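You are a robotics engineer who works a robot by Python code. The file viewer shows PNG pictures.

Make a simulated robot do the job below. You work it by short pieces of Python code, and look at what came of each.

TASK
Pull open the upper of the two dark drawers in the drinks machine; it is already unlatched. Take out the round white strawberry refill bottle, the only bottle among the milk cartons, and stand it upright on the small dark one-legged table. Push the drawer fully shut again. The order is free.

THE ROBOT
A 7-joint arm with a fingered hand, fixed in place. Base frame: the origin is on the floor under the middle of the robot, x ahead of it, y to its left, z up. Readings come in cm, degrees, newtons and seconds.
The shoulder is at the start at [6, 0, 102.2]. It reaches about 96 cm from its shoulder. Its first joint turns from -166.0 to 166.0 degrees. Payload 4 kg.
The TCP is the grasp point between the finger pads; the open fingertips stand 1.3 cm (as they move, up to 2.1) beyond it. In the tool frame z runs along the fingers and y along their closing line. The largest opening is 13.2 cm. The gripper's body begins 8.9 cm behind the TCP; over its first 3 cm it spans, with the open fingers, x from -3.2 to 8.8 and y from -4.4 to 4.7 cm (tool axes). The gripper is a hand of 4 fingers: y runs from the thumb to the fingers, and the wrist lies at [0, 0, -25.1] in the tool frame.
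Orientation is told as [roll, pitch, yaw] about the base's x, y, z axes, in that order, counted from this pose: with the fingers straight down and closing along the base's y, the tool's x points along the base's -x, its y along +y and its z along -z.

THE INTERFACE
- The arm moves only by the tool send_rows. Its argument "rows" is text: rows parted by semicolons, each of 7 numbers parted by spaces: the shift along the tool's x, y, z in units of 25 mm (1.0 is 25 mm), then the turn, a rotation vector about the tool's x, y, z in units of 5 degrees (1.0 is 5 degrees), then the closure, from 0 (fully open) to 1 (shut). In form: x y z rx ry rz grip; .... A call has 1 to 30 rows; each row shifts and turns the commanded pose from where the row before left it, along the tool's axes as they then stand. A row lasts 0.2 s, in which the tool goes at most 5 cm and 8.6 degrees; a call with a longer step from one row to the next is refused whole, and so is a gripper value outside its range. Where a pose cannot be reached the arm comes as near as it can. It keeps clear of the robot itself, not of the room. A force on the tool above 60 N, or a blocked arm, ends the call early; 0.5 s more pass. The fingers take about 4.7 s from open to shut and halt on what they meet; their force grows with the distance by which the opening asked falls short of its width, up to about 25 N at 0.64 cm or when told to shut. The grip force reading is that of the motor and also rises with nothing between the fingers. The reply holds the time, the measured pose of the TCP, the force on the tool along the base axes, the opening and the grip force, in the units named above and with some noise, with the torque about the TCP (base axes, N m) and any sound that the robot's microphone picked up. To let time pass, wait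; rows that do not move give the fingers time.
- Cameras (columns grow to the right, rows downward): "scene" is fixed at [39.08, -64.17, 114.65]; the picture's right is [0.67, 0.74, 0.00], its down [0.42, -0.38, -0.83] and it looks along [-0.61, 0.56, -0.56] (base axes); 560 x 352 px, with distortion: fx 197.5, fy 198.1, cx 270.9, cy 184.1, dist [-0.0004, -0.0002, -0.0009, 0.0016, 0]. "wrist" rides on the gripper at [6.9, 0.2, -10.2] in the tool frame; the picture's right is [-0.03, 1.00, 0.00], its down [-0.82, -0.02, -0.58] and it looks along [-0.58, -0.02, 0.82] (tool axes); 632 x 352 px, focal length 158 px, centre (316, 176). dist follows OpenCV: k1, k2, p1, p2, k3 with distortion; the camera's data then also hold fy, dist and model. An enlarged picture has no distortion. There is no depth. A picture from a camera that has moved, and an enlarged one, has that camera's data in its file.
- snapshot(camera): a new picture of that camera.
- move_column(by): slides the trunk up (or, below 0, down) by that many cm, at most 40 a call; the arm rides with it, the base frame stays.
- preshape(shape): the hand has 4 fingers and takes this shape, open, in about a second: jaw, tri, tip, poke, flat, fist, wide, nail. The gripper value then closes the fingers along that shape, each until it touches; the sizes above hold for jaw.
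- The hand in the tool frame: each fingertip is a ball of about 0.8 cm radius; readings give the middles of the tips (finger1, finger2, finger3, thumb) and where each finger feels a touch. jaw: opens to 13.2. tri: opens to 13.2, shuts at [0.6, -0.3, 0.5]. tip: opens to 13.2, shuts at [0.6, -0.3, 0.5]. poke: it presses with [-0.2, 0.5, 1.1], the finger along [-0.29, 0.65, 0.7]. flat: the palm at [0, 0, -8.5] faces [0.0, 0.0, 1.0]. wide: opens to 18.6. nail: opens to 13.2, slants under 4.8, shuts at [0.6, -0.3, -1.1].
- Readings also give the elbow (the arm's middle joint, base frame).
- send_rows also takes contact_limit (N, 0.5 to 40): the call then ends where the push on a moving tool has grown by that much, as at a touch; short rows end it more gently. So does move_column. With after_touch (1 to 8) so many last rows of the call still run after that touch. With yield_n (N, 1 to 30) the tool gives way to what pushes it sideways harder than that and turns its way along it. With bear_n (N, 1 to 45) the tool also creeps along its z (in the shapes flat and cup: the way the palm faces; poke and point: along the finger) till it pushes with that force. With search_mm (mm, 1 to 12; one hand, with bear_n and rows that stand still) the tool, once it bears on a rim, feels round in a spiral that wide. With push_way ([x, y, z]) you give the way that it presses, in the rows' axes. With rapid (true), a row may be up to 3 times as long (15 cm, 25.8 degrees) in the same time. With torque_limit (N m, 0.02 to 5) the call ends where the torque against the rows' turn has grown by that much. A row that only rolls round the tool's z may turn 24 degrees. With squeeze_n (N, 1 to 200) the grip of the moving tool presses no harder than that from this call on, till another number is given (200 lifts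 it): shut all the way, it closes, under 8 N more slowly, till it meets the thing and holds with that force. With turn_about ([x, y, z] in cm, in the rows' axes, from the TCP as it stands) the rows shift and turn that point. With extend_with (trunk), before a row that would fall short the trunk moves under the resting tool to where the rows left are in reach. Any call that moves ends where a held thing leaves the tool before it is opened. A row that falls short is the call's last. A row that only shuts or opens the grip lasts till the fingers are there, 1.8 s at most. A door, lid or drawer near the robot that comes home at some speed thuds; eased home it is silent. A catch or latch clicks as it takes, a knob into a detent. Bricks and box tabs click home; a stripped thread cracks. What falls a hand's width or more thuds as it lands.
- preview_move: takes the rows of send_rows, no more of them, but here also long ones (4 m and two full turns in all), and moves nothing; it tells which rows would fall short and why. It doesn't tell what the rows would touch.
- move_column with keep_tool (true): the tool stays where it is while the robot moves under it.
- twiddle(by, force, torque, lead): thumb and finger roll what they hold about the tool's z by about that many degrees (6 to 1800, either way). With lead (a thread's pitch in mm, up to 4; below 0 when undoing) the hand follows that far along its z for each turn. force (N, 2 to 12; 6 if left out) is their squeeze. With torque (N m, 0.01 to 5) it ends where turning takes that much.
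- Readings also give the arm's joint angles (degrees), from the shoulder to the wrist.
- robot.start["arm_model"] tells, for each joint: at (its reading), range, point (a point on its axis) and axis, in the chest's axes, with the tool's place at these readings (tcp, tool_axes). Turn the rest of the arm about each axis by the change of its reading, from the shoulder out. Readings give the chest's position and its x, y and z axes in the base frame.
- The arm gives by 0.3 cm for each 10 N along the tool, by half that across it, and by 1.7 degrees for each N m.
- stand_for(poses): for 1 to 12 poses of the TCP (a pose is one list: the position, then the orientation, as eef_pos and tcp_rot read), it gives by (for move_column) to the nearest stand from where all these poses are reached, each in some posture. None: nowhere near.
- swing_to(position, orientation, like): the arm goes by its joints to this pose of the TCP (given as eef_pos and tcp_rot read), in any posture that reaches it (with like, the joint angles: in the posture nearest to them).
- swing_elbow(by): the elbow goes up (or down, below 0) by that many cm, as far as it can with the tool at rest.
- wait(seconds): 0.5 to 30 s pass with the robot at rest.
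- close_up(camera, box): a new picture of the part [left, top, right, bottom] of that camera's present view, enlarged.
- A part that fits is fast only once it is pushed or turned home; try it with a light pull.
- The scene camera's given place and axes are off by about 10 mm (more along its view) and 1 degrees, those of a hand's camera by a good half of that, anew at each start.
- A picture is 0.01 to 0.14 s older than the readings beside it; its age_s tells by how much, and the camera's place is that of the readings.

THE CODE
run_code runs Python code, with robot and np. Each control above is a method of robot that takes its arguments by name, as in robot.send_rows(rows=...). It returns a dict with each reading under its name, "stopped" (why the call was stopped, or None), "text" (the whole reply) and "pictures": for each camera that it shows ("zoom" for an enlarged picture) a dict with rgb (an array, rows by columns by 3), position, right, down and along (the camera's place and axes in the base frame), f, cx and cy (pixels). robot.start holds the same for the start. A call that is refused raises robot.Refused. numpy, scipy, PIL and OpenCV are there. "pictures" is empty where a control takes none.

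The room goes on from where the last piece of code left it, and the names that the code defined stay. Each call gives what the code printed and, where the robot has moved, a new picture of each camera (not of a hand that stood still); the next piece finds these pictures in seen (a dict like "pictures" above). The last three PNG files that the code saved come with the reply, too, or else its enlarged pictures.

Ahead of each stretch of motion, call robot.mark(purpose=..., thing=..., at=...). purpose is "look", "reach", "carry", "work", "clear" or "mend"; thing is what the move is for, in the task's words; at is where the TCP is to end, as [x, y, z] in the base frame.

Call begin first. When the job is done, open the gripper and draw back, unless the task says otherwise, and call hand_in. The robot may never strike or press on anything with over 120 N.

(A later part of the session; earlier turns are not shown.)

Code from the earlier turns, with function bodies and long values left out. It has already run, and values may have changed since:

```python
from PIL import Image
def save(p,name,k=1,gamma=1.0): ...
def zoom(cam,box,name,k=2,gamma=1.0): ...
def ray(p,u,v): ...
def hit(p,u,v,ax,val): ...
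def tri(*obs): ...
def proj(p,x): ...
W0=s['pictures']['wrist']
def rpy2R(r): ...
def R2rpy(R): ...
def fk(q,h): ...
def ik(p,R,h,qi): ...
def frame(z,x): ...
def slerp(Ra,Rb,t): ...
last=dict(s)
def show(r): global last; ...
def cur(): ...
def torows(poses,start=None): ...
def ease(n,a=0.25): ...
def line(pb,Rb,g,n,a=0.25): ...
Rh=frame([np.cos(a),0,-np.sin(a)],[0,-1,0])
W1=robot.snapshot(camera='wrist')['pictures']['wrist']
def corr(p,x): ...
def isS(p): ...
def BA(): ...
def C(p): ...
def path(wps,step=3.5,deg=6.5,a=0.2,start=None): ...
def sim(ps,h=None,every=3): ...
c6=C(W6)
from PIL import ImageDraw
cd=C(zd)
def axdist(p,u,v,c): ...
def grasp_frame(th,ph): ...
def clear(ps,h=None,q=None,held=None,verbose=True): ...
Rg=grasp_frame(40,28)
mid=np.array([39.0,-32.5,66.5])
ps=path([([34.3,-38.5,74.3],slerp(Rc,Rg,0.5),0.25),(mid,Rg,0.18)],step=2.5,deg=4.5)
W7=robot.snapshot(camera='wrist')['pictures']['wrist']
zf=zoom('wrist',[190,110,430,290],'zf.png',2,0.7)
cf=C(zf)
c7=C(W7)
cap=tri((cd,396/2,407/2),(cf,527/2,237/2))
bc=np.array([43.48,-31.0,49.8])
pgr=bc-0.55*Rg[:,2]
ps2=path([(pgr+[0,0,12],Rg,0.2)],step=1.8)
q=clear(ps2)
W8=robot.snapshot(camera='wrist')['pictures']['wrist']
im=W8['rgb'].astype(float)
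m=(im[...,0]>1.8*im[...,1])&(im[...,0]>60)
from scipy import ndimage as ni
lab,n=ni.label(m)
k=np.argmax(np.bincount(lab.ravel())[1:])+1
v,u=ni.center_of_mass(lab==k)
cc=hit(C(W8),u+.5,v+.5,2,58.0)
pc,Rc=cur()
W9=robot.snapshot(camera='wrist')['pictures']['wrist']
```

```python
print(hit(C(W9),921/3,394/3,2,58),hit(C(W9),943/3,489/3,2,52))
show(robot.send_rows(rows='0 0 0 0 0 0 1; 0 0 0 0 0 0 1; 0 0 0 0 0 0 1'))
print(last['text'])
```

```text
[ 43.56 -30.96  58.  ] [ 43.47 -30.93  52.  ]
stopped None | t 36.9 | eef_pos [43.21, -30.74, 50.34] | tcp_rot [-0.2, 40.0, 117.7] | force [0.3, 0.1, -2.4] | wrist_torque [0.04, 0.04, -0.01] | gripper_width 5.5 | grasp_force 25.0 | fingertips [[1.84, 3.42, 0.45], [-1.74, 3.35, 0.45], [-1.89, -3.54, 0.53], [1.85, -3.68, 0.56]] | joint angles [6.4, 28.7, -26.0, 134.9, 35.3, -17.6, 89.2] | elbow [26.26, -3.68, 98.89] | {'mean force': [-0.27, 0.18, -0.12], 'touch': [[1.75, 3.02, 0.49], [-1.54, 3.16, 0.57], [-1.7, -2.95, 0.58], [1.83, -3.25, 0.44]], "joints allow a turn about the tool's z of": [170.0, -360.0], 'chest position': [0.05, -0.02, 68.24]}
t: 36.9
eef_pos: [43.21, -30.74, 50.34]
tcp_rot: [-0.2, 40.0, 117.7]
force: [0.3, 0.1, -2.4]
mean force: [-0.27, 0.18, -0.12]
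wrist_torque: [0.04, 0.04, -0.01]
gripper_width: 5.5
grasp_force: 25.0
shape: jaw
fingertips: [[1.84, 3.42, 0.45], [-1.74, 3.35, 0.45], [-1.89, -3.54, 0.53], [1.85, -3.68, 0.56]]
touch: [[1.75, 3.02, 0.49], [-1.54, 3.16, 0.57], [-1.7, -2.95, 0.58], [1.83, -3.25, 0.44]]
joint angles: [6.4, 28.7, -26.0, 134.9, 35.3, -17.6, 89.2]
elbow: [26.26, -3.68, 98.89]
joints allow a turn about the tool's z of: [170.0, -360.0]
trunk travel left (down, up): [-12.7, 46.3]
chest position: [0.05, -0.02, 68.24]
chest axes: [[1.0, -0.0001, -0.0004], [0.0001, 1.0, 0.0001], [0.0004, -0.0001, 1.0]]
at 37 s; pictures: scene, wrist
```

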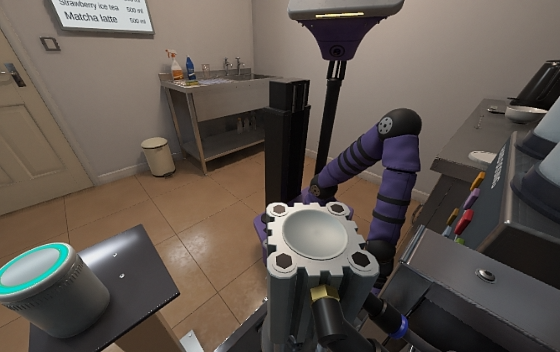

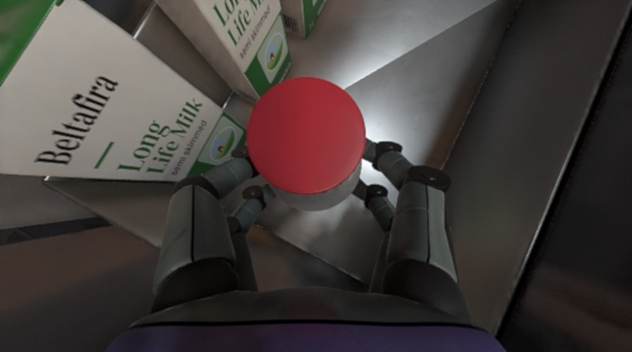

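```python
def capfit(p):
    im=p['rgb'].astype(float);m=(im[...,0]>1.8*im[...,1])&(im[...,0]>60)
    lab,n=ni.label(m);k=np.argmax(np.bincount(lab.ravel())[1:])+1;mm=ni.binary_fill_holes(lab==k);v,u=ni.center_of_mass(mm);return np.array([u,v,2*np.sqrt(mm.sum()/np.pi)])
print(capfit(seen['wrist']))
pc,Rc=cur();held=Rc.T@(np.array([43.5,-30.95,38.2])-pc);print(held)
robot.mark(purpose='carry',thing='strawberry refill bottle',at=[-10.3,-74.8,85.0])
show(robot.move_column(by=12))
Wa=robot.snapshot(camera='wrist')['pictures']['wrist'];print(capfit(Wa))
zg=zoom('scene',[0,215,200,352],'zg.png',2,0.7)
```

```text
[305.53 135.72 118.47]
[-7.56 -0.13  9.51]
stopped None | t 38.9 | eef_pos [43.36, -30.7, 62.41] | tcp_rot [-0.1, 40.1, 117.8] | force [-0.6, 0.2, -5.7] | wrist_torque [-0.01, 0.02, 0.01] | gripper_width 5.5 | grasp_force 25.2 | fingertips [[1.84, 3.42, 0.45], [-1.74, 3.35, 0.45], [-1.84, -3.41, 0.45], [1.85, -3.68, 0.56]] | joint angles [6.5, 28.8, -25.8, 134.8, 35.5, -17.9, 89.0] | elbow [26.71, -4.08, 111.24] | {'touch': [[1.7, 2.98, 0.41], [-1.5, 3.14, 0.61], [-1.66, -3.03, 0.61], [1.79, -3.27, 0.4]], 'chest position': [0.1, 0.06, 80.2]}
[305.79 137.09 118.37]
zg.png (350, 560, 3) {'position': array([ 39.08, -64.17, 114.65]), 'right': array([0.67, 0.74, 0.  ]), 'down': array([ 0.42, -0.38, -0.83]), 'along': array([-0.61,  0.56, -0.56]), 'f': 499.5, 'cx': 716.3, 'cy': -78.2, 'age_s': 0.092}
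at 39 s; pictures: scene, wrist, zg.png
```

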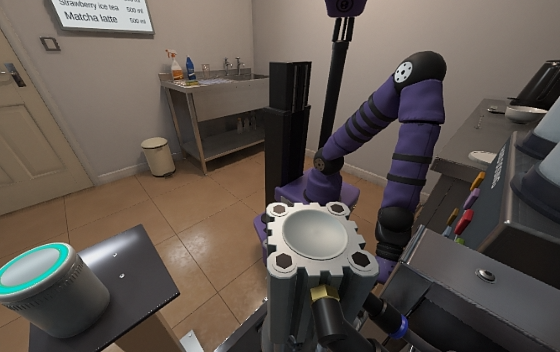

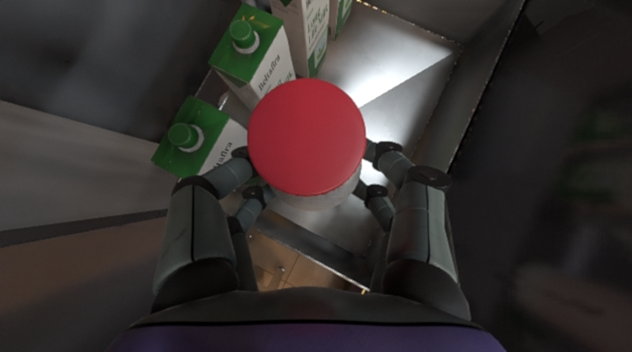

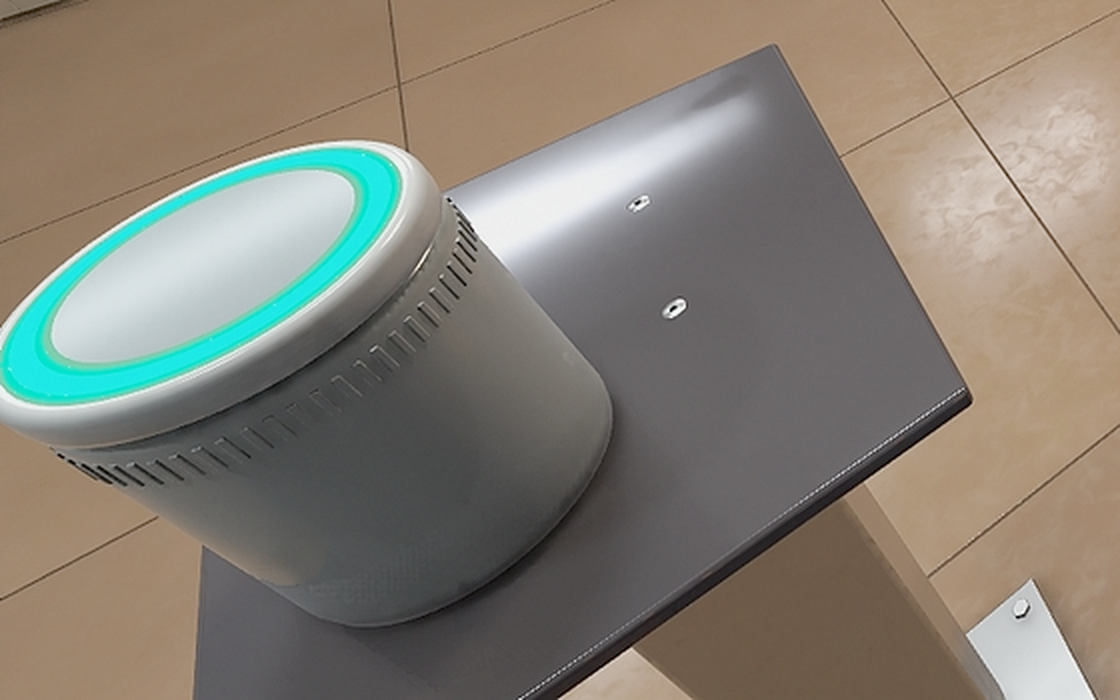

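```python
c0=C(W0);print(tri((c0,574/3,355/3),(C(W1),114/3,560/3)))
print('wrist',[hit(c0,u/3,v/3,2,73.0) for u,v in [(141,51),(590,39),(738,505),(386,226),(514,223),(574,355)]])
print('scene',[hit(C(zg),u/2,v/2,2,73.0) for u,v in [(775,44),(967,388),(638,203),(674,308),(203,548)]])
print('speaker',tri((C(zg),203/2,268/2),(c0,240/3,510/3)),[hit(c0,u/3,v/3,2,73.0) for u,v in [(450,342),(520,368),(562,430)]])
spot=np.array([-10.4,-74.9,73.0]);Rp=grasp_frame(40,22)
pplace=spot-Rp@held;print(pplace)
ps=path([([36,-33.5,68.5],Rg,1),([32.8,-36.5,78],Rg,1),([30.5,-39,87.5],Rg,1),([15,-48,90],slerp(Rg,Rp,.4),1),([-7,-61.5,89.5],Rp,1),(pplace+[0,0,1.8],Rp,1)],step=3.6,a=0.15)
print(len(ps));clear(ps,held=held);print(robot.preview_move(rows=torows(ps))['text'])
```

```text
(array([ -1.22, -71.15,  73.29]), [0.03, 0.03])
wrist [array([-16.36, -86.03,  73.  ]), array([-16.33, -63.19,  73.  ]), array([ 11.22, -63.53,  73.  ]), array([ -8.79, -78.98,  73.  ]), array([ -8.8 , -71.26,  73.  ]), array([ -1.17, -71.38,  73.  ])]
scene [array([-16.06, -63.8 ,  73.  ]), array([ 10.61, -63.24,  73.  ]), array([ -8.83, -71.55,  73.  ]), array([ -1.46, -71.39,  73.  ]), array([ -2.2 , -85.89,  73.  ])]
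speaker (array([  1.72, -78.91,  87.57]), [0.24, 0.24]) [array([ -2.17, -79.38,  73.  ]), array([ -0.36, -75.59,  73.  ]), array([  4.29, -74.96,  73.  ])]
[-10.64 -74.65  85.14]
29
0 [ 43.  -30.8  62.6] [  7.  28. -26. 135.  35. -18.  89.] 0.0 [ 26.  -4. 111.]
3 [ 37.9 -32.5  66.2] [ 11.  19. -29. 141.  29. -16.  86.] 0.0 [ 21.  -5. 114.]
6 [ 33.6 -35.6  75. ] [  4.   3. -44. 138. 100.  -8.   2.] 0.03 [ 10.  -3. 117.]
9 [ 31.2 -38.3  86.1] [ -9. -15. -54. 125. 135. -30. -43.] 0.0 [ -1.  -4. 117.]
12 [ 24.7 -42.7  89.2] [-10. -23. -61. 120. 136. -37. -56.] 0.0 [ -6.  -5. 115.]
15 [ 14.2 -48.5  90. ] [-11. -34. -71. 114. 134. -42. -69.] 0.0 [-12.  -7. 112.]
18 [  3.7 -53.5  89.9] [-12. -43. -78. 104. 132. -48. -81.] 0.0 [-17.  -9. 108.]
21 [ -5.3 -59.3  89.6] [-18. -51. -85.  88. 131. -55. -93.] 0.0 [-20. -13. 104.]
24 [ -9.5 -67.7  88.5] [ -34.  -58.  -92.   64.  128.  -62. -103.] 0.0 [-18. -21.  99.]
27 [-10.6 -74.2  87. ] [ -49.  -64.  -96.   38.  126.  -69. -113.] 0.0 [-13. -28.  96.]
28 [-10.6 -74.6  86.9] [ -51.  -65.  -96.   36.  126.  -70. -114.] 0.0 [-12. -29.  95.]
{'panel': (2.4, 'cam', 0), 'keys': (3.0, 'fore', 0), 'bracket': (7.0, 'bottle', 9), 'nozzle': (7.3, 'bottle', 12), 'front': (1.6, 'finger', 4), 'side': (7.1, 'bottle', 0), 'cartons': (6.8, 'finger', 0), 'table': (1.8, 'bottle', 28), 'speaker': (2.0, 'finger', 28)}
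every row is in reach
fingertips at the last pose, as now bent (base frame): [[-13.1, -77.7, 87.6], [-14.2, -75.1, 85.2], [-7.9, -72.6, 85.3], [-6.5, -75.1, 87.6]]
at 39 s; pictures: scene, wrist
```

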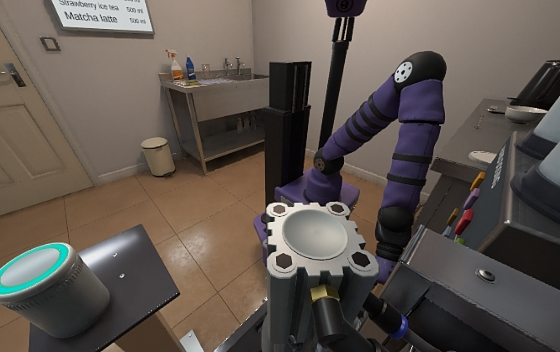

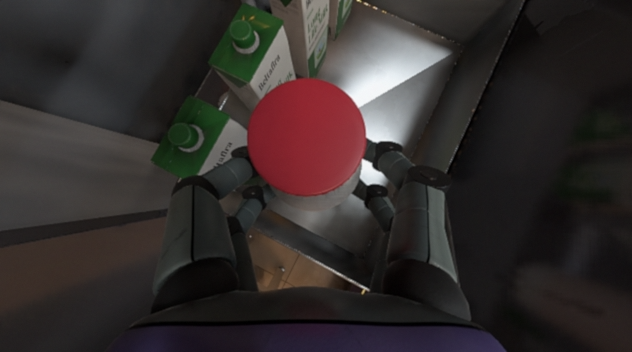

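```python
pA=np.array([33.8,-38.5,71.5])
psA=path([([37.5,-34.5,66],Rg,1),(pA,Rg,1)],step=2.6,a=0.25)
q=clear(psA,held=held)
for dz in (5,10,16): clear([(pA+[0,0,dz],Rg,1)],h=80.2+dz,q=q,held=held,verbose=False)
pB=pA+[0,0,16.5]
psB=path([([16,-48.5,90],slerp(Rg,Rp,.4),1),([-6,-61.5,89.5],Rp,1),(pplace+[0,0,1.8],Rp,1)],step=3.6,a=0.25,start=(pB,Rg))
print(len(psB));qq=clear(psB,held=held,h=96.7,q=q)
```

```text
0 [ 42.8 -31.   62.6] [  7.  28. -26. 136.  35. -18.  89.] 0.0 [ 26.  -4. 111.]
3 [ 37.5 -34.5  66. ] [ 17.  20. -26. 139.  24. -16.  88.] 0.0 [ 21.  -6. 114.]
6 [ 34.  -38.2  71. ] [ 22.  12. -30. 137.  19.  -7.  83.] 0.0 [ 15.  -6. 116.]
7 [ 33.8 -38.5  71.5] [ 21.  11. -31. 136.  19.  -5.  82.] 0.0 [ 15.  -6. 116.]
{'panel': (2.6, 'cam', 0), 'keys': (3.1, 'fore', 0), 'bracket': (8.3, 'cam', 7), 'front': (0.9, 'finger', 5), 'side': (7.2, 'bottle', 0), 'cartons': (7.0, 'finger', 0)}
{'panel': (5.0, 'finger', 0), 'keys': (4.6, 'finger', 0), 'bracket': (8.3, 'cam', 0), 'front': (4.8, 'bottle', 0)}
{'panel': (5.0, 'finger', 0), 'keys': (2.7, 'finger', 0), 'bracket': (6.0, 'bottle', 0), 'front': (4.8, 'bottle', 0)}
{'panel': (5.0, 'finger', 0), 'keys': (2.7, 'finger', 0), 'bracket': (5.4, 'bottle', 0), 'front': (7.2, 'bottle', 0)}
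23
0 [ 33.5 -38.6  88. ] [ 23.  11. -31. 136.  18.  -5.  83.] 0.0 [ 15.  -6. 132.]
3 [ 29.6 -40.8  88.7] [ 46.   8. -14. 137.   4.  -5.  89.] 0.0 [ 12.  -7. 133.]
6 [ 21.3 -45.5  89.8] [114.  10.  42. 134. -23.  -2. 102.] 0.01 [  5. -10. 133.]
9 [ 12.  -50.6  90. ] [142.  22.  60. 127. -29.   5.  92.] 0.0 [ -4. -12. 130.]
12 [  1.7 -55.4  89.8] [153.  35.  63. 116. -33.  14.  82.] 0.0 [-12. -13. 126.]
15 [ -5.9 -61.3  89.5] [152.  46.  62.  99. -34.  25.  74.] 0.0 [-17. -16. 121.]
18 [ -9.6 -69.6  88.1] [143.  58.  60.  76. -36.  35.  68.] 0.0 [-18. -22. 115.]
21 [-10.6 -74.3  87. ] [136.  65.  60.  61. -36.  41.  63.] 0.0 [-16. -26. 110.]
22 [-10.6 -74.6  86.9] [135.  66.  60.  59. -36.  42.  63.] 0.0 [-16. -27. 110.]
{'panel': (5.3, 'finger', 0), 'keys': (3.0, 'finger', 0), 'bracket': (5.4, 'bottle', 1), 'nozzle': (6.5, 'bottle', 5), 'front': (6.6, 'bottle', 3), 'table': (1.8, 'bottle', 22), 'speaker': (1.9, 'finger', 20)}
at 39 s; pictures: none, as the robot has not moved
```

```python
pA=np.array([33.6,-41,72])
psA=path([([38.5,-35.5,67],Rg,1),(pA,Rg,1)],step=2.6,a=0.25)
q=clear(psA,held=held,verbose=False)
show(robot.send_rows(rows=torows(psA)))
if not last['stopped'] and np.linalg.norm(cur()[0]-pA)<0.8:
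    show(robot.move_column(by=16))
Wb=robot.snapshot(camera='wrist')['pictures']['wrist'];print(capfit(Wb))
psB=path([([22,-48.5,89.5],slerp(Rg,Rp,.4),1),([7,-57,89.8],slerp(Rg,Rp,.8),1),([-6.5,-65,89],Rp,1),(pplace+[0,0,1.8],Rp,1)],step=3.4,a=0.25)
print(len(psB));clear(psB,held=held);print(robot.preview_move(rows=torows(psB))['text'])
```

```text
{'panel': (2.3, 'cam', 0), 'keys': (2.9, 'fore', 0), 'bracket': (6.4, 'cam', 8), 'front': (1.8, 'finger', 6), 'side': (7.3, 'bottle', 0), 'cartons': (6.8, 'finger', 0)}
stopped None | t 41.8 | eef_pos [33.49, -40.9, 71.94] | tcp_rot [-0.2, 40.1, 117.8] | force [-1.0, 0.4, -4.5] | wrist_torque [0.01, 0.02, -0.02] | gripper_width 5.51 | grasp_force 24.7 | fingertips [[1.84, 3.42, 0.45], [-1.74, 3.35, 0.45], [-1.84, -3.41, 0.45], [1.85, -3.68, 0.56]] | joint angles [32.6, 12.1, -22.6, 132.9, 14.9, -4.0, 83.7] | elbow [14.48, -7.25, 115.76] | {'touch': [[1.67, 3.09, 0.41], [-1.58, 3.03, 0.62], [-1.61, -3.0, 0.63], [1.87, -3.19, 0.37]], "joints allow a turn about the tool's z of": [140.0, -360.0], 'chest position': [0.09, 0.05, 80.2]}
stopped None | t 44.2 | eef_pos [33.63, -41.02, 87.76] | tcp_rot [-0.1, 40.1, 118.0] | force [-0.3, 0.6, -5.0] | wrist_torque [-0.01, 0.01, 0.0] | gripper_width 5.51 | grasp_force 25.3 | fingertips [[1.84, 3.42, 0.45], [-1.74, 3.35, 0.45], [-1.84, -3.41, 0.45], [1.85, -3.68, 0.56]] | joint angles [33.0, 12.3, -22.2, 132.9, 14.5, -4.2, 84.1] | elbow [14.53, -7.43, 131.65] | {'touch': [[1.66, 3.04, 0.41], [-1.64, 3.03, 0.54], [-1.73, -3.03, 0.58], [1.8, -3.23, 0.33]], 'chest position': [0.09, -0.11, 96.24]}
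[306.37 136.83 119.67]
23
0 [ 33.4 -41.2  87.8] [ 35.  12. -21. 133.  14.  -4.  84.] 0.0 [ 15.  -8. 132.]
3 [ 29.8 -43.6  88.5] [ 56.  11.  -5. 132.   5.  -3.  87.] 0.0 [ 12.  -9. 132.]
6 [ 22.1 -48.4  89.5] [103.  13.  31. 129.  -4.   0.  84.] 0.0 [  5. -12. 132.]
9 [ 13.4 -53.4  89.7] [128.  21.  47. 122.  -8.   5.  75.] 0.0 [ -2. -14. 130.]
12 [  4.6 -58.3  89.8] [139.  31.  50. 111. -11.  13.  66.] 0.0 [ -8. -16. 127.]
15 [ -4.5 -63.1  89.2] [143.  41.  50.  96. -13.  22.  59.] 0.0 [-13. -18. 122.]
18 [ -9.3 -70.   88. ] [137.  53.  47.  75. -16.  32.  55.] 0.0 [-15. -23. 117.]
21 [-10.6 -74.3  87. ] [131.  60.  46.  60. -17.  39.  54.] 0.0 [-14. -27. 113.]
22 [-10.6 -74.6  86.9] [131.  60.  46.  59. -17.  39.  54.] 0.0 [-14. -27. 112.]
{'panel': (5.5, 'finger', 0), 'keys': (3.2, 'finger', 0), 'bracket': (3.4, 'bottle', 0), 'nozzle': (3.7, 'bottle', 5), 'front': (6.4, 'bottle', 3), 'table': (1.8, 'bottle', 22), 'speaker': (1.8, 'finger', 20)}
every row is in reach
fingertips at the last pose, as now bent (base frame): [[-13.2, -77.5, 87.8], [-14.2, -75.0, 85.5], [-7.9, -72.4, 85.5], [-6.5, -74.9, 87.9]]
at 44 s; pictures: scene, wrist
```

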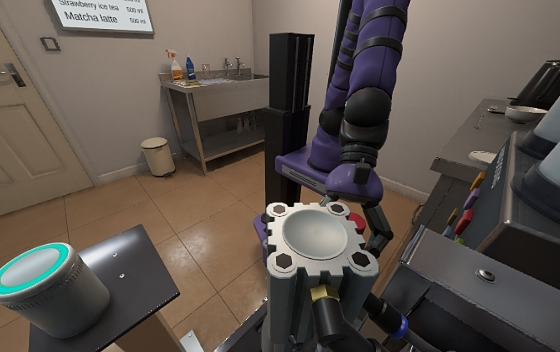

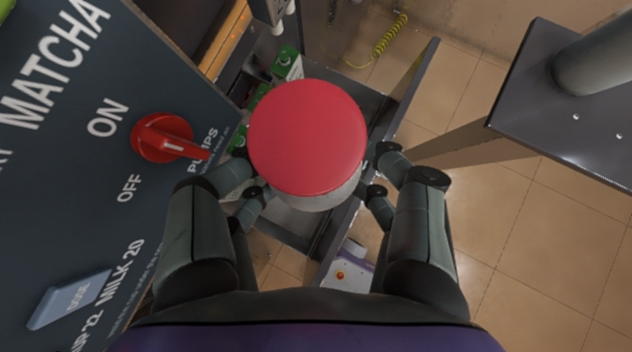

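```python
robot.mark(purpose='carry',thing='strawberry refill bottle',at=[float(v) for v in pplace])
show(robot.send_rows(rows=torows(psB)))
Wc=robot.snapshot(camera='wrist')['pictures']['wrist'];print(capfit(Wc));save(Wc,'wc.png',3,0.8)
zh=zoom('scene',[0,130,220,330],'zh.png',2,0.7)
```

```text
stopped None | t 49.3 | eef_pos [-10.61, -74.72, 87.03] | tcp_rot [0.3, 40.0, 112.2] | force [0.1, -0.1, -5.1] | wrist_torque [0.07, 0.02, 0.0] | gripper_width 5.51 | grasp_force 25.2 | fingertips [[1.84, 3.42, 0.45], [-1.74, 3.35, 0.45], [-1.84, -3.41, 0.45], [1.87, -3.78, 0.53]] | joint angles [131.5, 61.0, 48.3, 59.2, -20.6, 39.6, 55.6] | elbow [-14.1, -26.88, 111.75] | {'touch': [[1.73, 2.96, 0.28], [-1.53, 3.07, 0.61], [-1.67, -3.08, 0.67], [1.79, -3.25, 0.49]], "joints allow a turn about the tool's z of": [150.0, -250.0], 'chest position': [-0.09, 0.02, 96.08]}
[304.79 139.14 118.97]
zh.png (350, 560, 3) {'position': array([ 39.08, -64.17, 114.65]), 'right': array([0.67, 0.74, 0.  ]), 'down': array([ 0.42, -0.38, -0.83]), 'along': array([-0.61,  0.56, -0.56]), 'f': 343.9, 'cx': 513.0, 'cy': 93.8, 'age_s': 0.097}
at 49 s; pictures: scene, wrist, wc.png, zh.png
```

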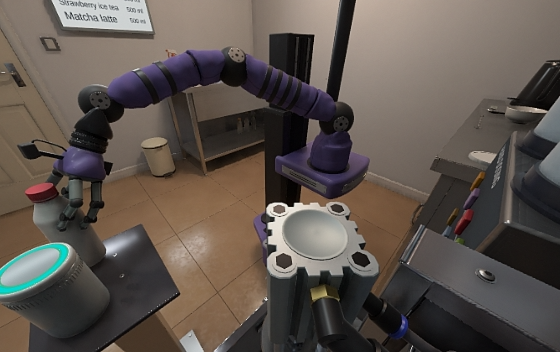

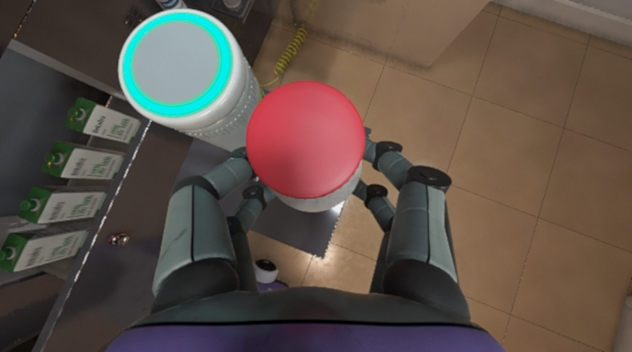

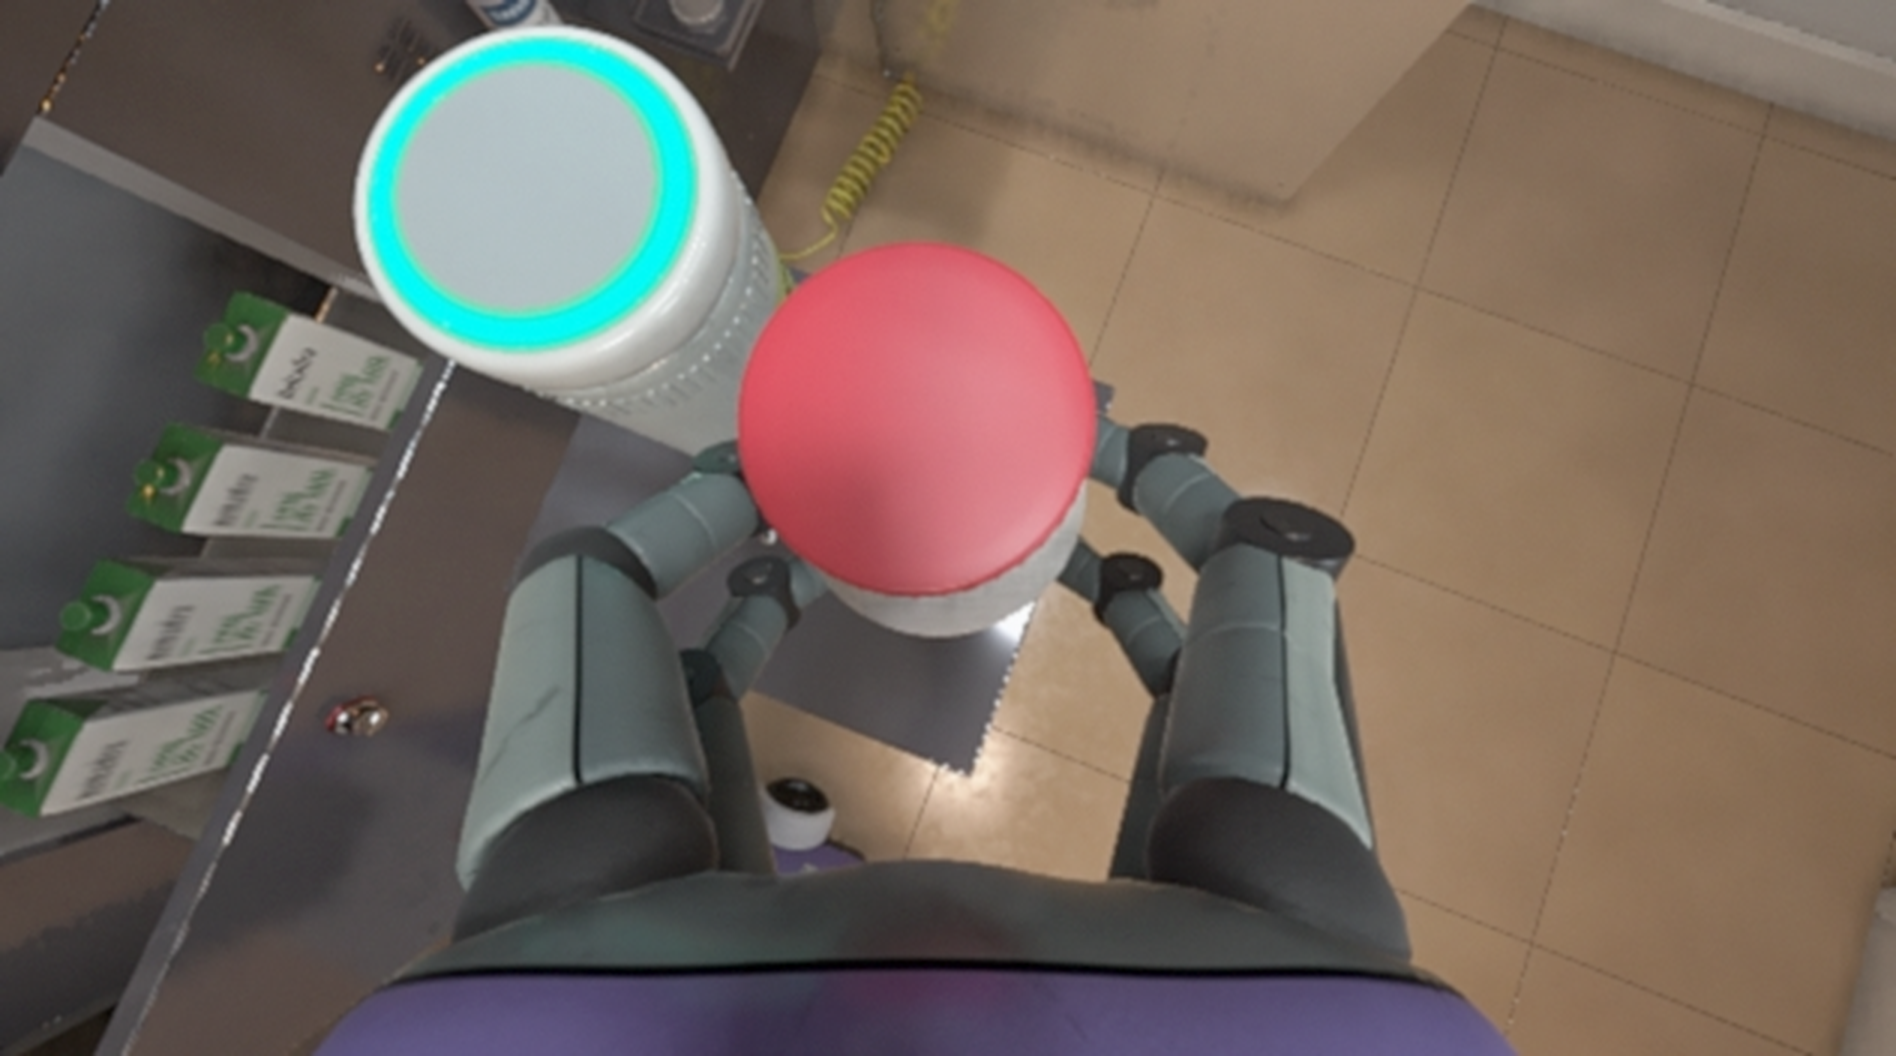

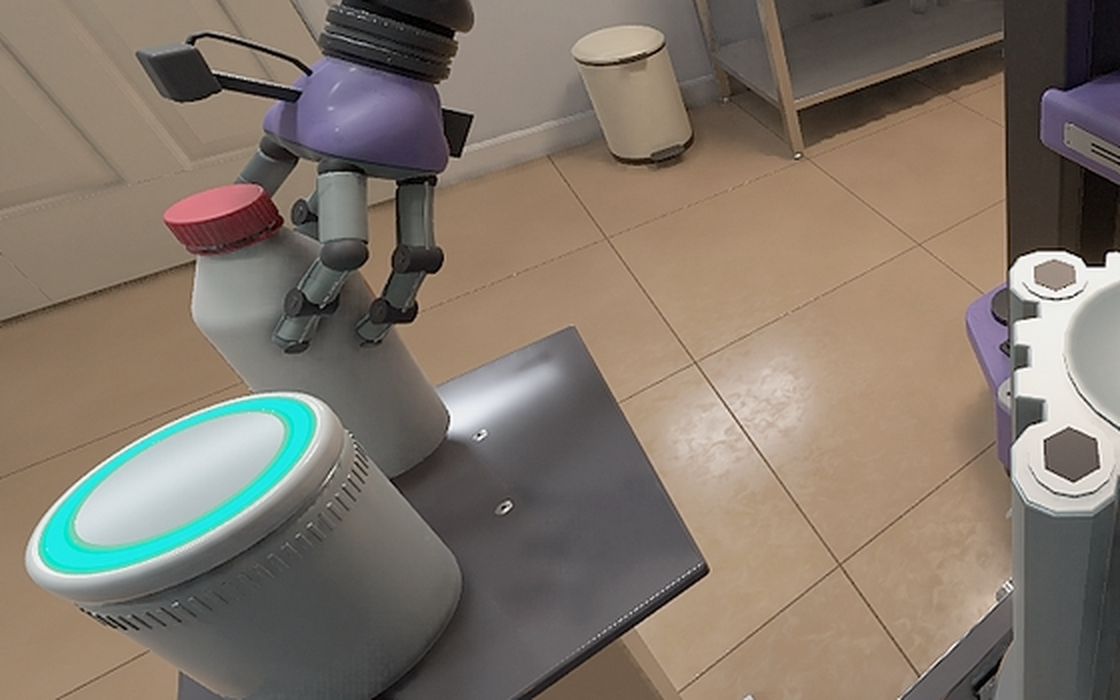

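```python
cc_=C(Wc);ch=C(zh)
print('corners',hit(cc_,968/3,773/3,2,73),hit(cc_,1113/3,386/3,2,73),'screw',hit(cc_,766/3,537/3,2,73.1))
print('corner tri',tri((cc_,968/3,773/3),(c0,590/3,39/3),(C(zg),775/2,44/2)),tri((cc_,1113/3,386/3),(c0,141/3,51/3)))
print('speaker',tri((cc_,530/3,190/3),(c0,240/3,510/3),(C(zg),203/2,268/2)),hit(cc_,720/3,290/3,2,86.5))
print('cap',tri((cc_,305.3,139.6),(ch,214/2,204/2)))
pc,Rc=cur();b=pc+Rc@held;print('base',b)
im=Image.open('zh.png');d=ImageDraw.Draw(im)
for zz,col in ((0,'yellow'),(14.5,'yellow')):
    d.line([tuple(proj(ch,b+[3.35*np.cos(a),3.35*np.sin(a),zz])*2) for a in np.linspace(0,2*np.pi,40)],fill=col)
d.line([tuple(proj(ch,[b[0]+3.35*np.cos(a),b[1]+3.35*np.sin(a),73])*2) for a in np.linspace(0,2*np.pi,40)],fill='red')
im.save('ov.png')
```

```text
corners [-16.2  -63.07  73.  ] [-16.18 -86.02  73.  ] screw [ -1.06 -70.88  73.1 ]
corner tri (array([-16.25, -63.38,  72.94]), [0.31, 0.17, 0.43]) (array([-16.28, -86.03,  72.98]), [0.09, 0.09])
speaker (array([  1.98, -78.57,  87.89]), [0.4, 0.48, 0.31]) [ -2.29 -78.23  86.5 ]
cap (array([-10.27, -75.  ,  93.79]), [0.1, 0.1])
base [-10.42 -74.99  74.89]
at 49 s; pictures: ov.png
```

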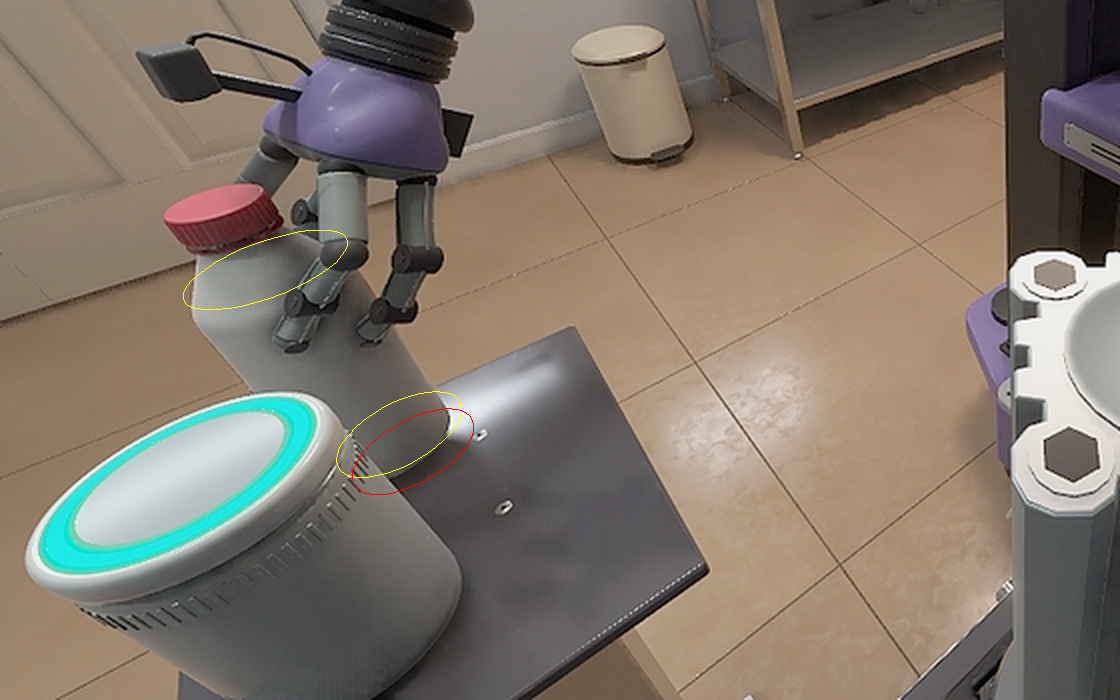

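```python
pc,Rc=cur()
ps=[(pc+[-0.1,0.1,-dz],Rp,1) for dz in (0.5,1.0,1.3,1.55,1.8,2.0,2.2,2.4,2.6,2.8,3.0)]
show(robot.send_rows(rows=torows(ps),contact_limit=4.5))
print(last['text']);print(capfit(robot.snapshot(camera='wrist')['pictures']['wrist']))
zi=zoom('scene',[0,160,170,300],'zi.png',2,0.7)
```

```text
stopped stopped in row 6: the force on the tool changed by as much as was asked; the commanded pose now lies on the row's line, as far along as the tool got | t 51.0 | eef_pos [-10.73, -74.56, 85.77] | tcp_rot [-0.7, 39.9, 111.5] | force [-0.1, -0.3, -4.2] | wrist_torque [0.08, 0.01, -0.01] | gripper_width 5.51 | grasp_force 25.1 | fingertips [[1.84, 3.42, 0.45], [-1.74, 3.35, 0.45], [-1.84, -3.41, 0.45], [1.87, -3.78, 0.53]] | joint angles [131.8, 62.0, 48.1, 59.6, -20.1, 38.8, 54.9] | elbow [-14.37, -27.42, 111.53] | {'touch': [[1.66, 2.98, 0.43], [-1.64, 3.06, 0.57], [-1.66, -3.06, 0.66], [1.74, -3.22, 0.57]], "joints allow a turn about the tool's z of": [150.0, -250.0], 'chest position': [-0.09, 0.02, 96.08], 'stopped in row 6': "the force on the tool changed by as much as was asked; the commanded pose now lies on the row's line, as far along as the tool got"}
t: 51.0
eef_pos: [-10.73, -74.56, 85.77]
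tcp_rot: [-0.7, 39.9, 111.5]
force: [-0.1, -0.3, -4.2]
wrist_torque: [0.08, 0.01, -0.01]
gripper_width: 5.51
grasp_force: 25.1
shape: jaw
fingertips: [[1.84, 3.42, 0.45], [-1.74, 3.35, 0.45], [-1.84, -3.41, 0.45], [1.87, -3.78, 0.53]]
touch: [[1.66, 2.98, 0.43], [-1.64, 3.06, 0.57], [-1.66, -3.06, 0.66], [1.74, -3.22, 0.57]]
joint angles: [131.8, 62.0, 48.1, 59.6, -20.1, 38.8, 54.9]
elbow: [-14.37, -27.42, 111.53]
joints allow a turn about the tool's z of: [150.0, -250.0]
trunk travel left (down, up): [-40.7, 18.3]
chest position: [-0.09, 0.02, 96.08]
chest axes: [[1.0, -0.0001, 0.0], [0.0001, 1.0, 0.0004], [0.0, -0.0004, 1.0]]
stopped in row 6: the force on the tool changed by as much as was asked; the commanded pose now lies on the row's line, as far along as the tool got
[304.92 138.4  119.04]
zi.png (350, 560, 3) {'position': array([ 39.08, -64.17, 114.65]), 'right': array([0.67, 0.74, 0.  ]), 'down': array([ 0.42, -0.38, -0.83]), 'along': array([-0.61,  0.56, -0.56]), 'f': 491.0, 'cx': 732.4, 'cy': 59.6, 'age_s': 0.097}
at 51 s; pictures: scene, wrist, zi.png
```

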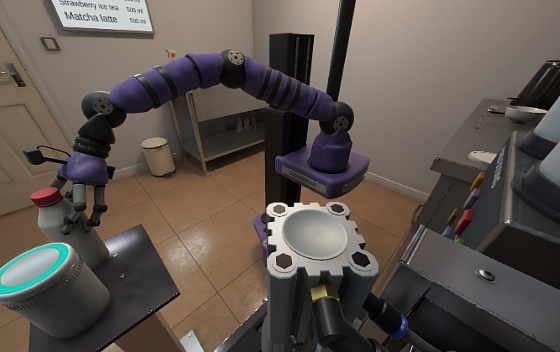

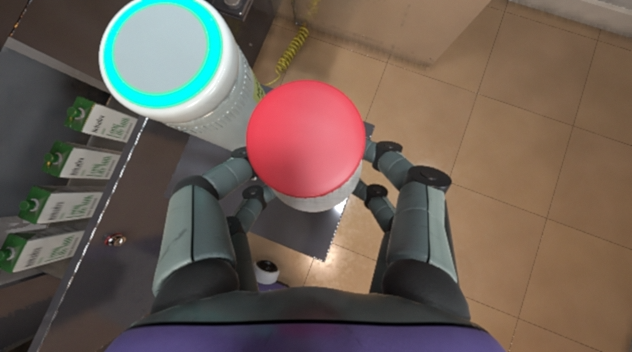

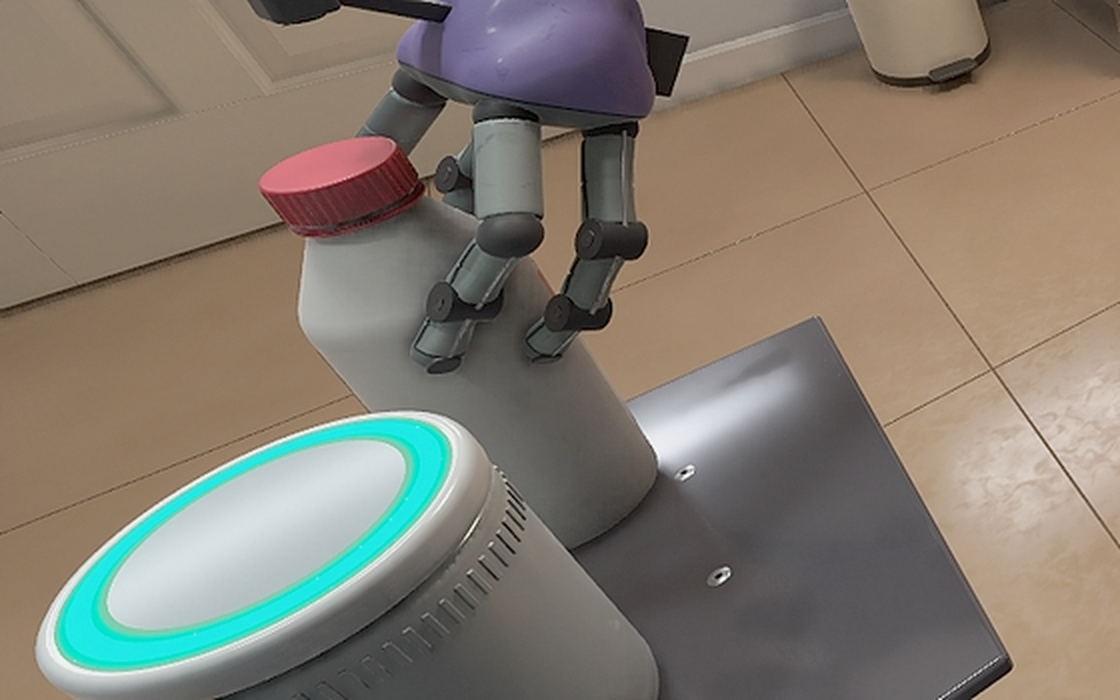

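```python
zj=zoom('scene',[60,230,140,285],'zj.png',2,0.6)
ci=C(zi)
print('screws',hit(ci,685/2,472/2,2,73.1),hit(ci,719/2,576/2,2,73.1))
print(np.array([hit(ci,u/2,v/2,2,73.05) for u,v in [(656,480),(645,497),(620,524),(598,538),(575,547)]]))
pc,Rc=cur();b=pc+Rc@held;print(b)
for u,v in [(657,458),(627,402),(552,287),(370,411),(330,360),(302,322)]: print(axdist(ci,u/2,v/2,b[:2]))
print('speaker sides',[axdist(ci,u/2,v/2,[1.9,-78.7]) for u,v in [(530,505),(650,645)]])
```

```text
zj.png (350, 560, 3) {'position': array([ 39.08, -64.17, 114.65]), 'right': array([0.67, 0.74, 0.  ]), 'down': array([ 0.42, -0.38, -0.83]), 'along': array([-0.61,  0.56, -0.56]), 'f': 1247.4, 'cx': 1365.9, 'cy': -290.4, 'age_s': 0.097}
screws [ -8.71 -71.48  73.1 ] [ -1.35 -71.38  73.1 ]
[[ -9.17 -72.61  73.05]
 [ -8.4  -73.16  73.05]
 [ -7.46 -74.26  73.05]
 [ -7.27 -75.11  73.05]
 [ -7.42 -75.95  73.05]]
[-10.4  -74.75  73.63]
(np.float64(2.395981401018683), np.float64(72.921408504615))
(np.float64(2.6956329259472755), np.float64(76.8409928695784))
(np.float64(2.873472983517937), np.float64(84.22633338376035))
(np.float64(-3.8244548593414778), np.float64(82.7623109987774))
(np.float64(-3.671690279204154), np.float64(85.55697378890694))
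(np.float64(-3.5302191764853816), np.float64(87.47653815677398))
speaker sides [(np.float64(4.853554075341749), np.float64(83.02685339852665)), (np.float64(4.815880588118796), np.float64(73.5147639713715))]
at 51 s; pictures: zj.png
```

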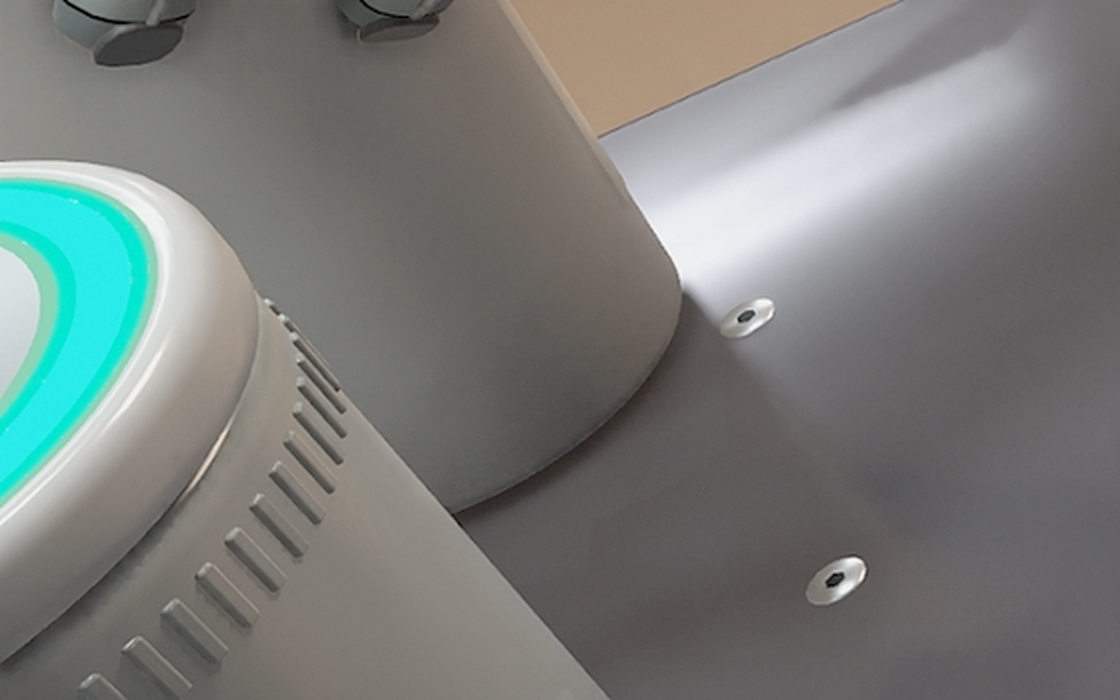

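```python
pc,Rc=cur()
robot.mark(purpose='clear',thing='strawberry refill bottle',at=[float(v) for v in pc])
show(robot.send_rows(rows=torows([(pc+[0,0,-0.15],Rc,1),(pc+[0,0,-0.15],Rc,0.55),(pc+[0,0,-0.15],Rc,0.28)])))
print(capfit(robot.snapshot(camera='wrist')['pictures']['wrist']))
pc,Rc=cur();ppush=np.array([20.5,-41,55.])
psC=path([(pc-Rc[:,2]*8,Rc,0.28),([-8,-57,91],slerp(Rc,Rh,.15),0.5),([8,-45,72],slerp(Rc,Rh,.65),0.95),([16.5,-41.2,57],Rh,0.95),(ppush,Rh,0.95)],step=3.6,deg=6,a=0.2)
psD=path([([56.5,-41,55],Rh,.95)],start=(ppush,Rh))
print(len(psC));q=clear(psC);clear(psD,q=q);print(robot.preview_move(rows=torows(psC+psD[3::4]))['text'])
bb=np.array([-10.5,-75.3])
for p,R,g in psC[:9]: print(p.round(1),round(g,2),[ (round(float(np.linalg.norm((p+R@[sx*1.8,sy*(7.4-6.6*g),.5])[:2]-bb)),1)) for sx in (1,-1) for sy in (1,-1)])
```

```text
stopped None | t 52.8 | eef_pos [-10.84, -74.7, 85.56] | tcp_rot [-0.5, 40.1, 111.6] | force [0.9, -0.1, 0.2] | wrist_torque [-0.05, -0.01, -0.02] | gripper_width 9.44 | grasp_force 0.1 | fingertips [[1.79, 5.55, 0.63], [-1.81, 5.51, 0.44], [-1.81, -5.49, 0.57], [1.86, -5.63, 0.48]] | joint angles [131.8, 62.1, 48.1, 59.8, -20.1, 38.4, 54.8] | elbow [-14.21, -27.39, 111.25] | {'mean force': [0.45, 0.02, 0.38], "joints allow a turn about the tool's z of": [150.0, -250.0], 'chest position': [-0.09, 0.05, 96.08]}
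[303.74 119.89 119.21]
25
0 [-11.  -74.5  85.9] [132.  62.  48.  59. -20.  39.  55.] 0.0 [-14. -27. 111.]
3 [-12.6 -71.5  91. ] [137.  56.  51.  64. -18.  42.  54.] 0.0 [-15. -24. 115.]
6 [-10.6 -62.   91.4] [152.  47.  57.  87. -13.  36.  54.] 0.0 [-17. -16. 120.]
9 [ -5.6 -54.1  89.6] [161.  44.  64. 101.  -6.  37.  55.] 0.0 [-18. -12. 122.]
12 [  0.9 -49.   82.2] [160.  51.  62. 111.  -3.  34.  57.] 0.0 [-21. -13. 118.]
15 [  7.4 -45.3  72.9] [155.  66.  56. 113.  -2.  30.  56.] 0.0 [-24. -17. 109.]
18 [ 12.3 -42.4  63.3] [151.  87.  50. 103.  -1.  38.  54.] 0.0 [-25. -20.  96.]
21 [ 17.5 -41.1  56.3] [146. 100.  48.  95.  -1.  40.  51.] 0.0 [-22. -22.  87.]
24 [ 20.5 -41.   55. ] [144. 103.  48.  94.  -1.  37.  51.] 0.0 [-21. -23.  85.]
{'front': (1.8, 'finger', 24), 'speaker': (0.9, 'finger', 0)}
0 [ 21.2 -41.   55. ] [143. 103.  49.  95.  -0.  36.  51.] 0.0 [-21. -23.  85.]
3 [ 29.9 -41.   55. ] [135. 107.  52.  96.   1.  26.  53.] 0.0 [-16. -27.  83.]
6 [ 40.2 -41.   55. ] [123. 111.  57.  94.   2.  17.  55.] 0.0 [-10. -30.  81.]
9 [ 50.5 -41.   55. ] [108. 114.  63.  86.   4.  11.  57.] 0.0 [ -1. -32.  79.]
12 [ 56.5 -41.   55. ] [ 99. 115.  67.  79.   6.  10.  58.] 0.0 [  5. -33.  79.]
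{'front': (-4.8, 'fore', 10), 'cartons': (-1.2, 'finger', 12), 'body': (-0.2, 'finger', 12)}
every row is in reach
fingertips at the last pose, as now bent (base frame): [[54.4, -42.4, 49.5], [54.3, -38.8, 49.6], [58.2, -38.8, 59.8], [58.1, -42.4, 60.0]]
[-11.  -74.5  85.9] 0.28 [5.8, 5.4, 6.0, 5.7]
[-11.5 -74.   87.1] 0.28 [6.0, 5.2, 6.5, 5.8]
[-12.1 -73.   89. ] 0.28 [6.2, 5.0, 7.2, 6.2]
[-12.6 -71.5  91. ] 0.28 [6.7, 5.6, 8.1, 7.4]
[-12.8 -69.2  91.7] 0.29 [7.1, 7.4, 9.2, 9.4]
[-12.  -65.8  91.6] 0.35 [8.2, 10.5, 10.8, 12.7]
[-10.6 -62.   91.4] 0.41 [10.6, 14.2, 13.4, 16.6]
[ -9.  -58.6  91.2] 0.47 [13.6, 17.8, 16.4, 20.2]
[ -7.4 -56.1  90.8] 0.52 [16.0, 20.3, 18.9, 22.8]
at 53 s; pictures: scene, wrist
```

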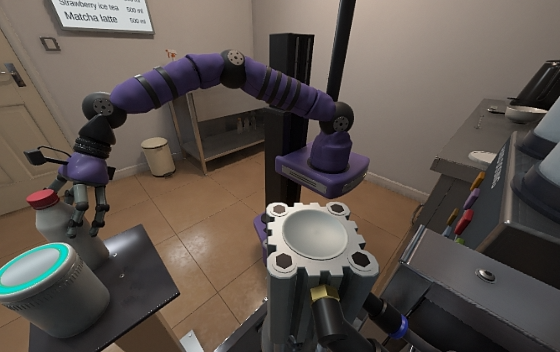

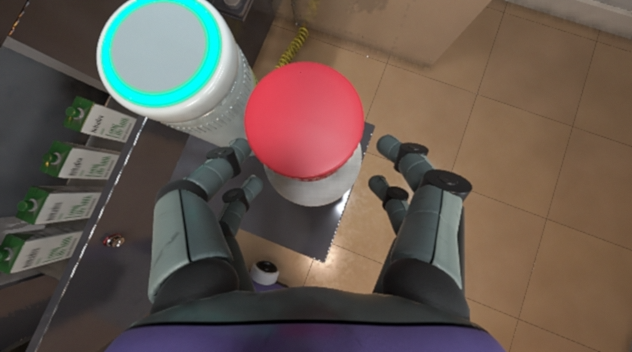

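```python
a=np.radians(28);Rq=frame([np.cos(a),0,-np.sin(a)],[0,-1,0]);ppush=np.array([20.8,-42,56.5])
psC=path([(pc-Rc[:,2]*7+[0.5,1,0],Rc,0.28),([-6,-58,91],slerp(Rc,Rq,.15),0.5),([9,-47,73],slerp(Rc,Rq,.65),0.95),([17,-42.3,59],Rq,0.95),(ppush,Rq,0.95)],step=3.6,deg=6,a=0.2)
print(len(psC));q=clear(psC,verbose=False)
t=robot.preview_move(rows=torows(psC))['text'];print(t)
if 'every row is in reach' in t:
    robot.mark(purpose='reach',thing='upper drawer',at=[float(v) for v in ppush])
    show(robot.send_rows(rows=torows(psC)))
    print(robot.preview_move(rows=torows(line([57.5,-42,56.5],Rq,.95,20)))['text'])
    clear(line([56.5,-42,56.5],Rq,.95,10))
```

```text
24
{'front': (1.4, 'finger', 23), 'speaker': (0.9, 'finger', 0)}
every row is in reach
fingertips at the last pose, as now bent (base frame): [[18.6, -43.5, 51.4], [18.5, -39.9, 51.4], [23.8, -39.9, 61.1], [23.8, -43.5, 61.2]]
stopped None | t 58.8 | eef_pos [20.7, -41.81, 56.41] | tcp_rot [-61.6, -0.1, 90.1] | force [0.5, 0.3, 0.2] | wrist_torque [-0.01, 0.03, 0.0] | gripper_width 0.72 | grasp_force 0.1 | fingertips [[1.82, 1.06, 0.59], [-1.76, 1.06, 0.48], [-1.77, -1.1, 0.5], [1.74, -1.17, 0.51]] | joint angles [126.0, 82.7, 30.3, 100.7, 43.2, 36.7, 22.9] | elbow [-14.34, -31.0, 97.3] | {"joints allow a turn about the tool's z of": [170.0, -120.0], 'chest position': [-0.06, 0.06, 95.64]}
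every row is in reach
fingertips at the last pose, as now bent (base frame): [[57.4, -43.7, 55.5], [57.4, -40.1, 55.5], [58.5, -40.1, 57.5], [58.5, -43.7, 57.5]]
0 [ 21.6 -41.8  56.4] [126.  83.  31. 101.  44.  35.  23.] 0.0 [-14. -31.  97.]
3 [ 33.9 -41.9  56.4] [117.  89.  41. 101.  50.  22.  21.] 0.0 [ -9. -34.  93.]
6 [ 48.  -42.   56.5] [103.  97.  51.  93.  55.  11.  21.] 0.0 [  1. -36.  89.]
9 [ 56.5 -42.   56.5] [92. 99. 55. 83. 58.  9. 24.] 0.0 [  8. -36.  88.]
{'front': (-4.8, 'fore', 6), 'cartons': (-0.8, 'finger', 8), 'body': (-0.3, 'finger', 9)}
at 59 s; pictures: scene, wrist
```

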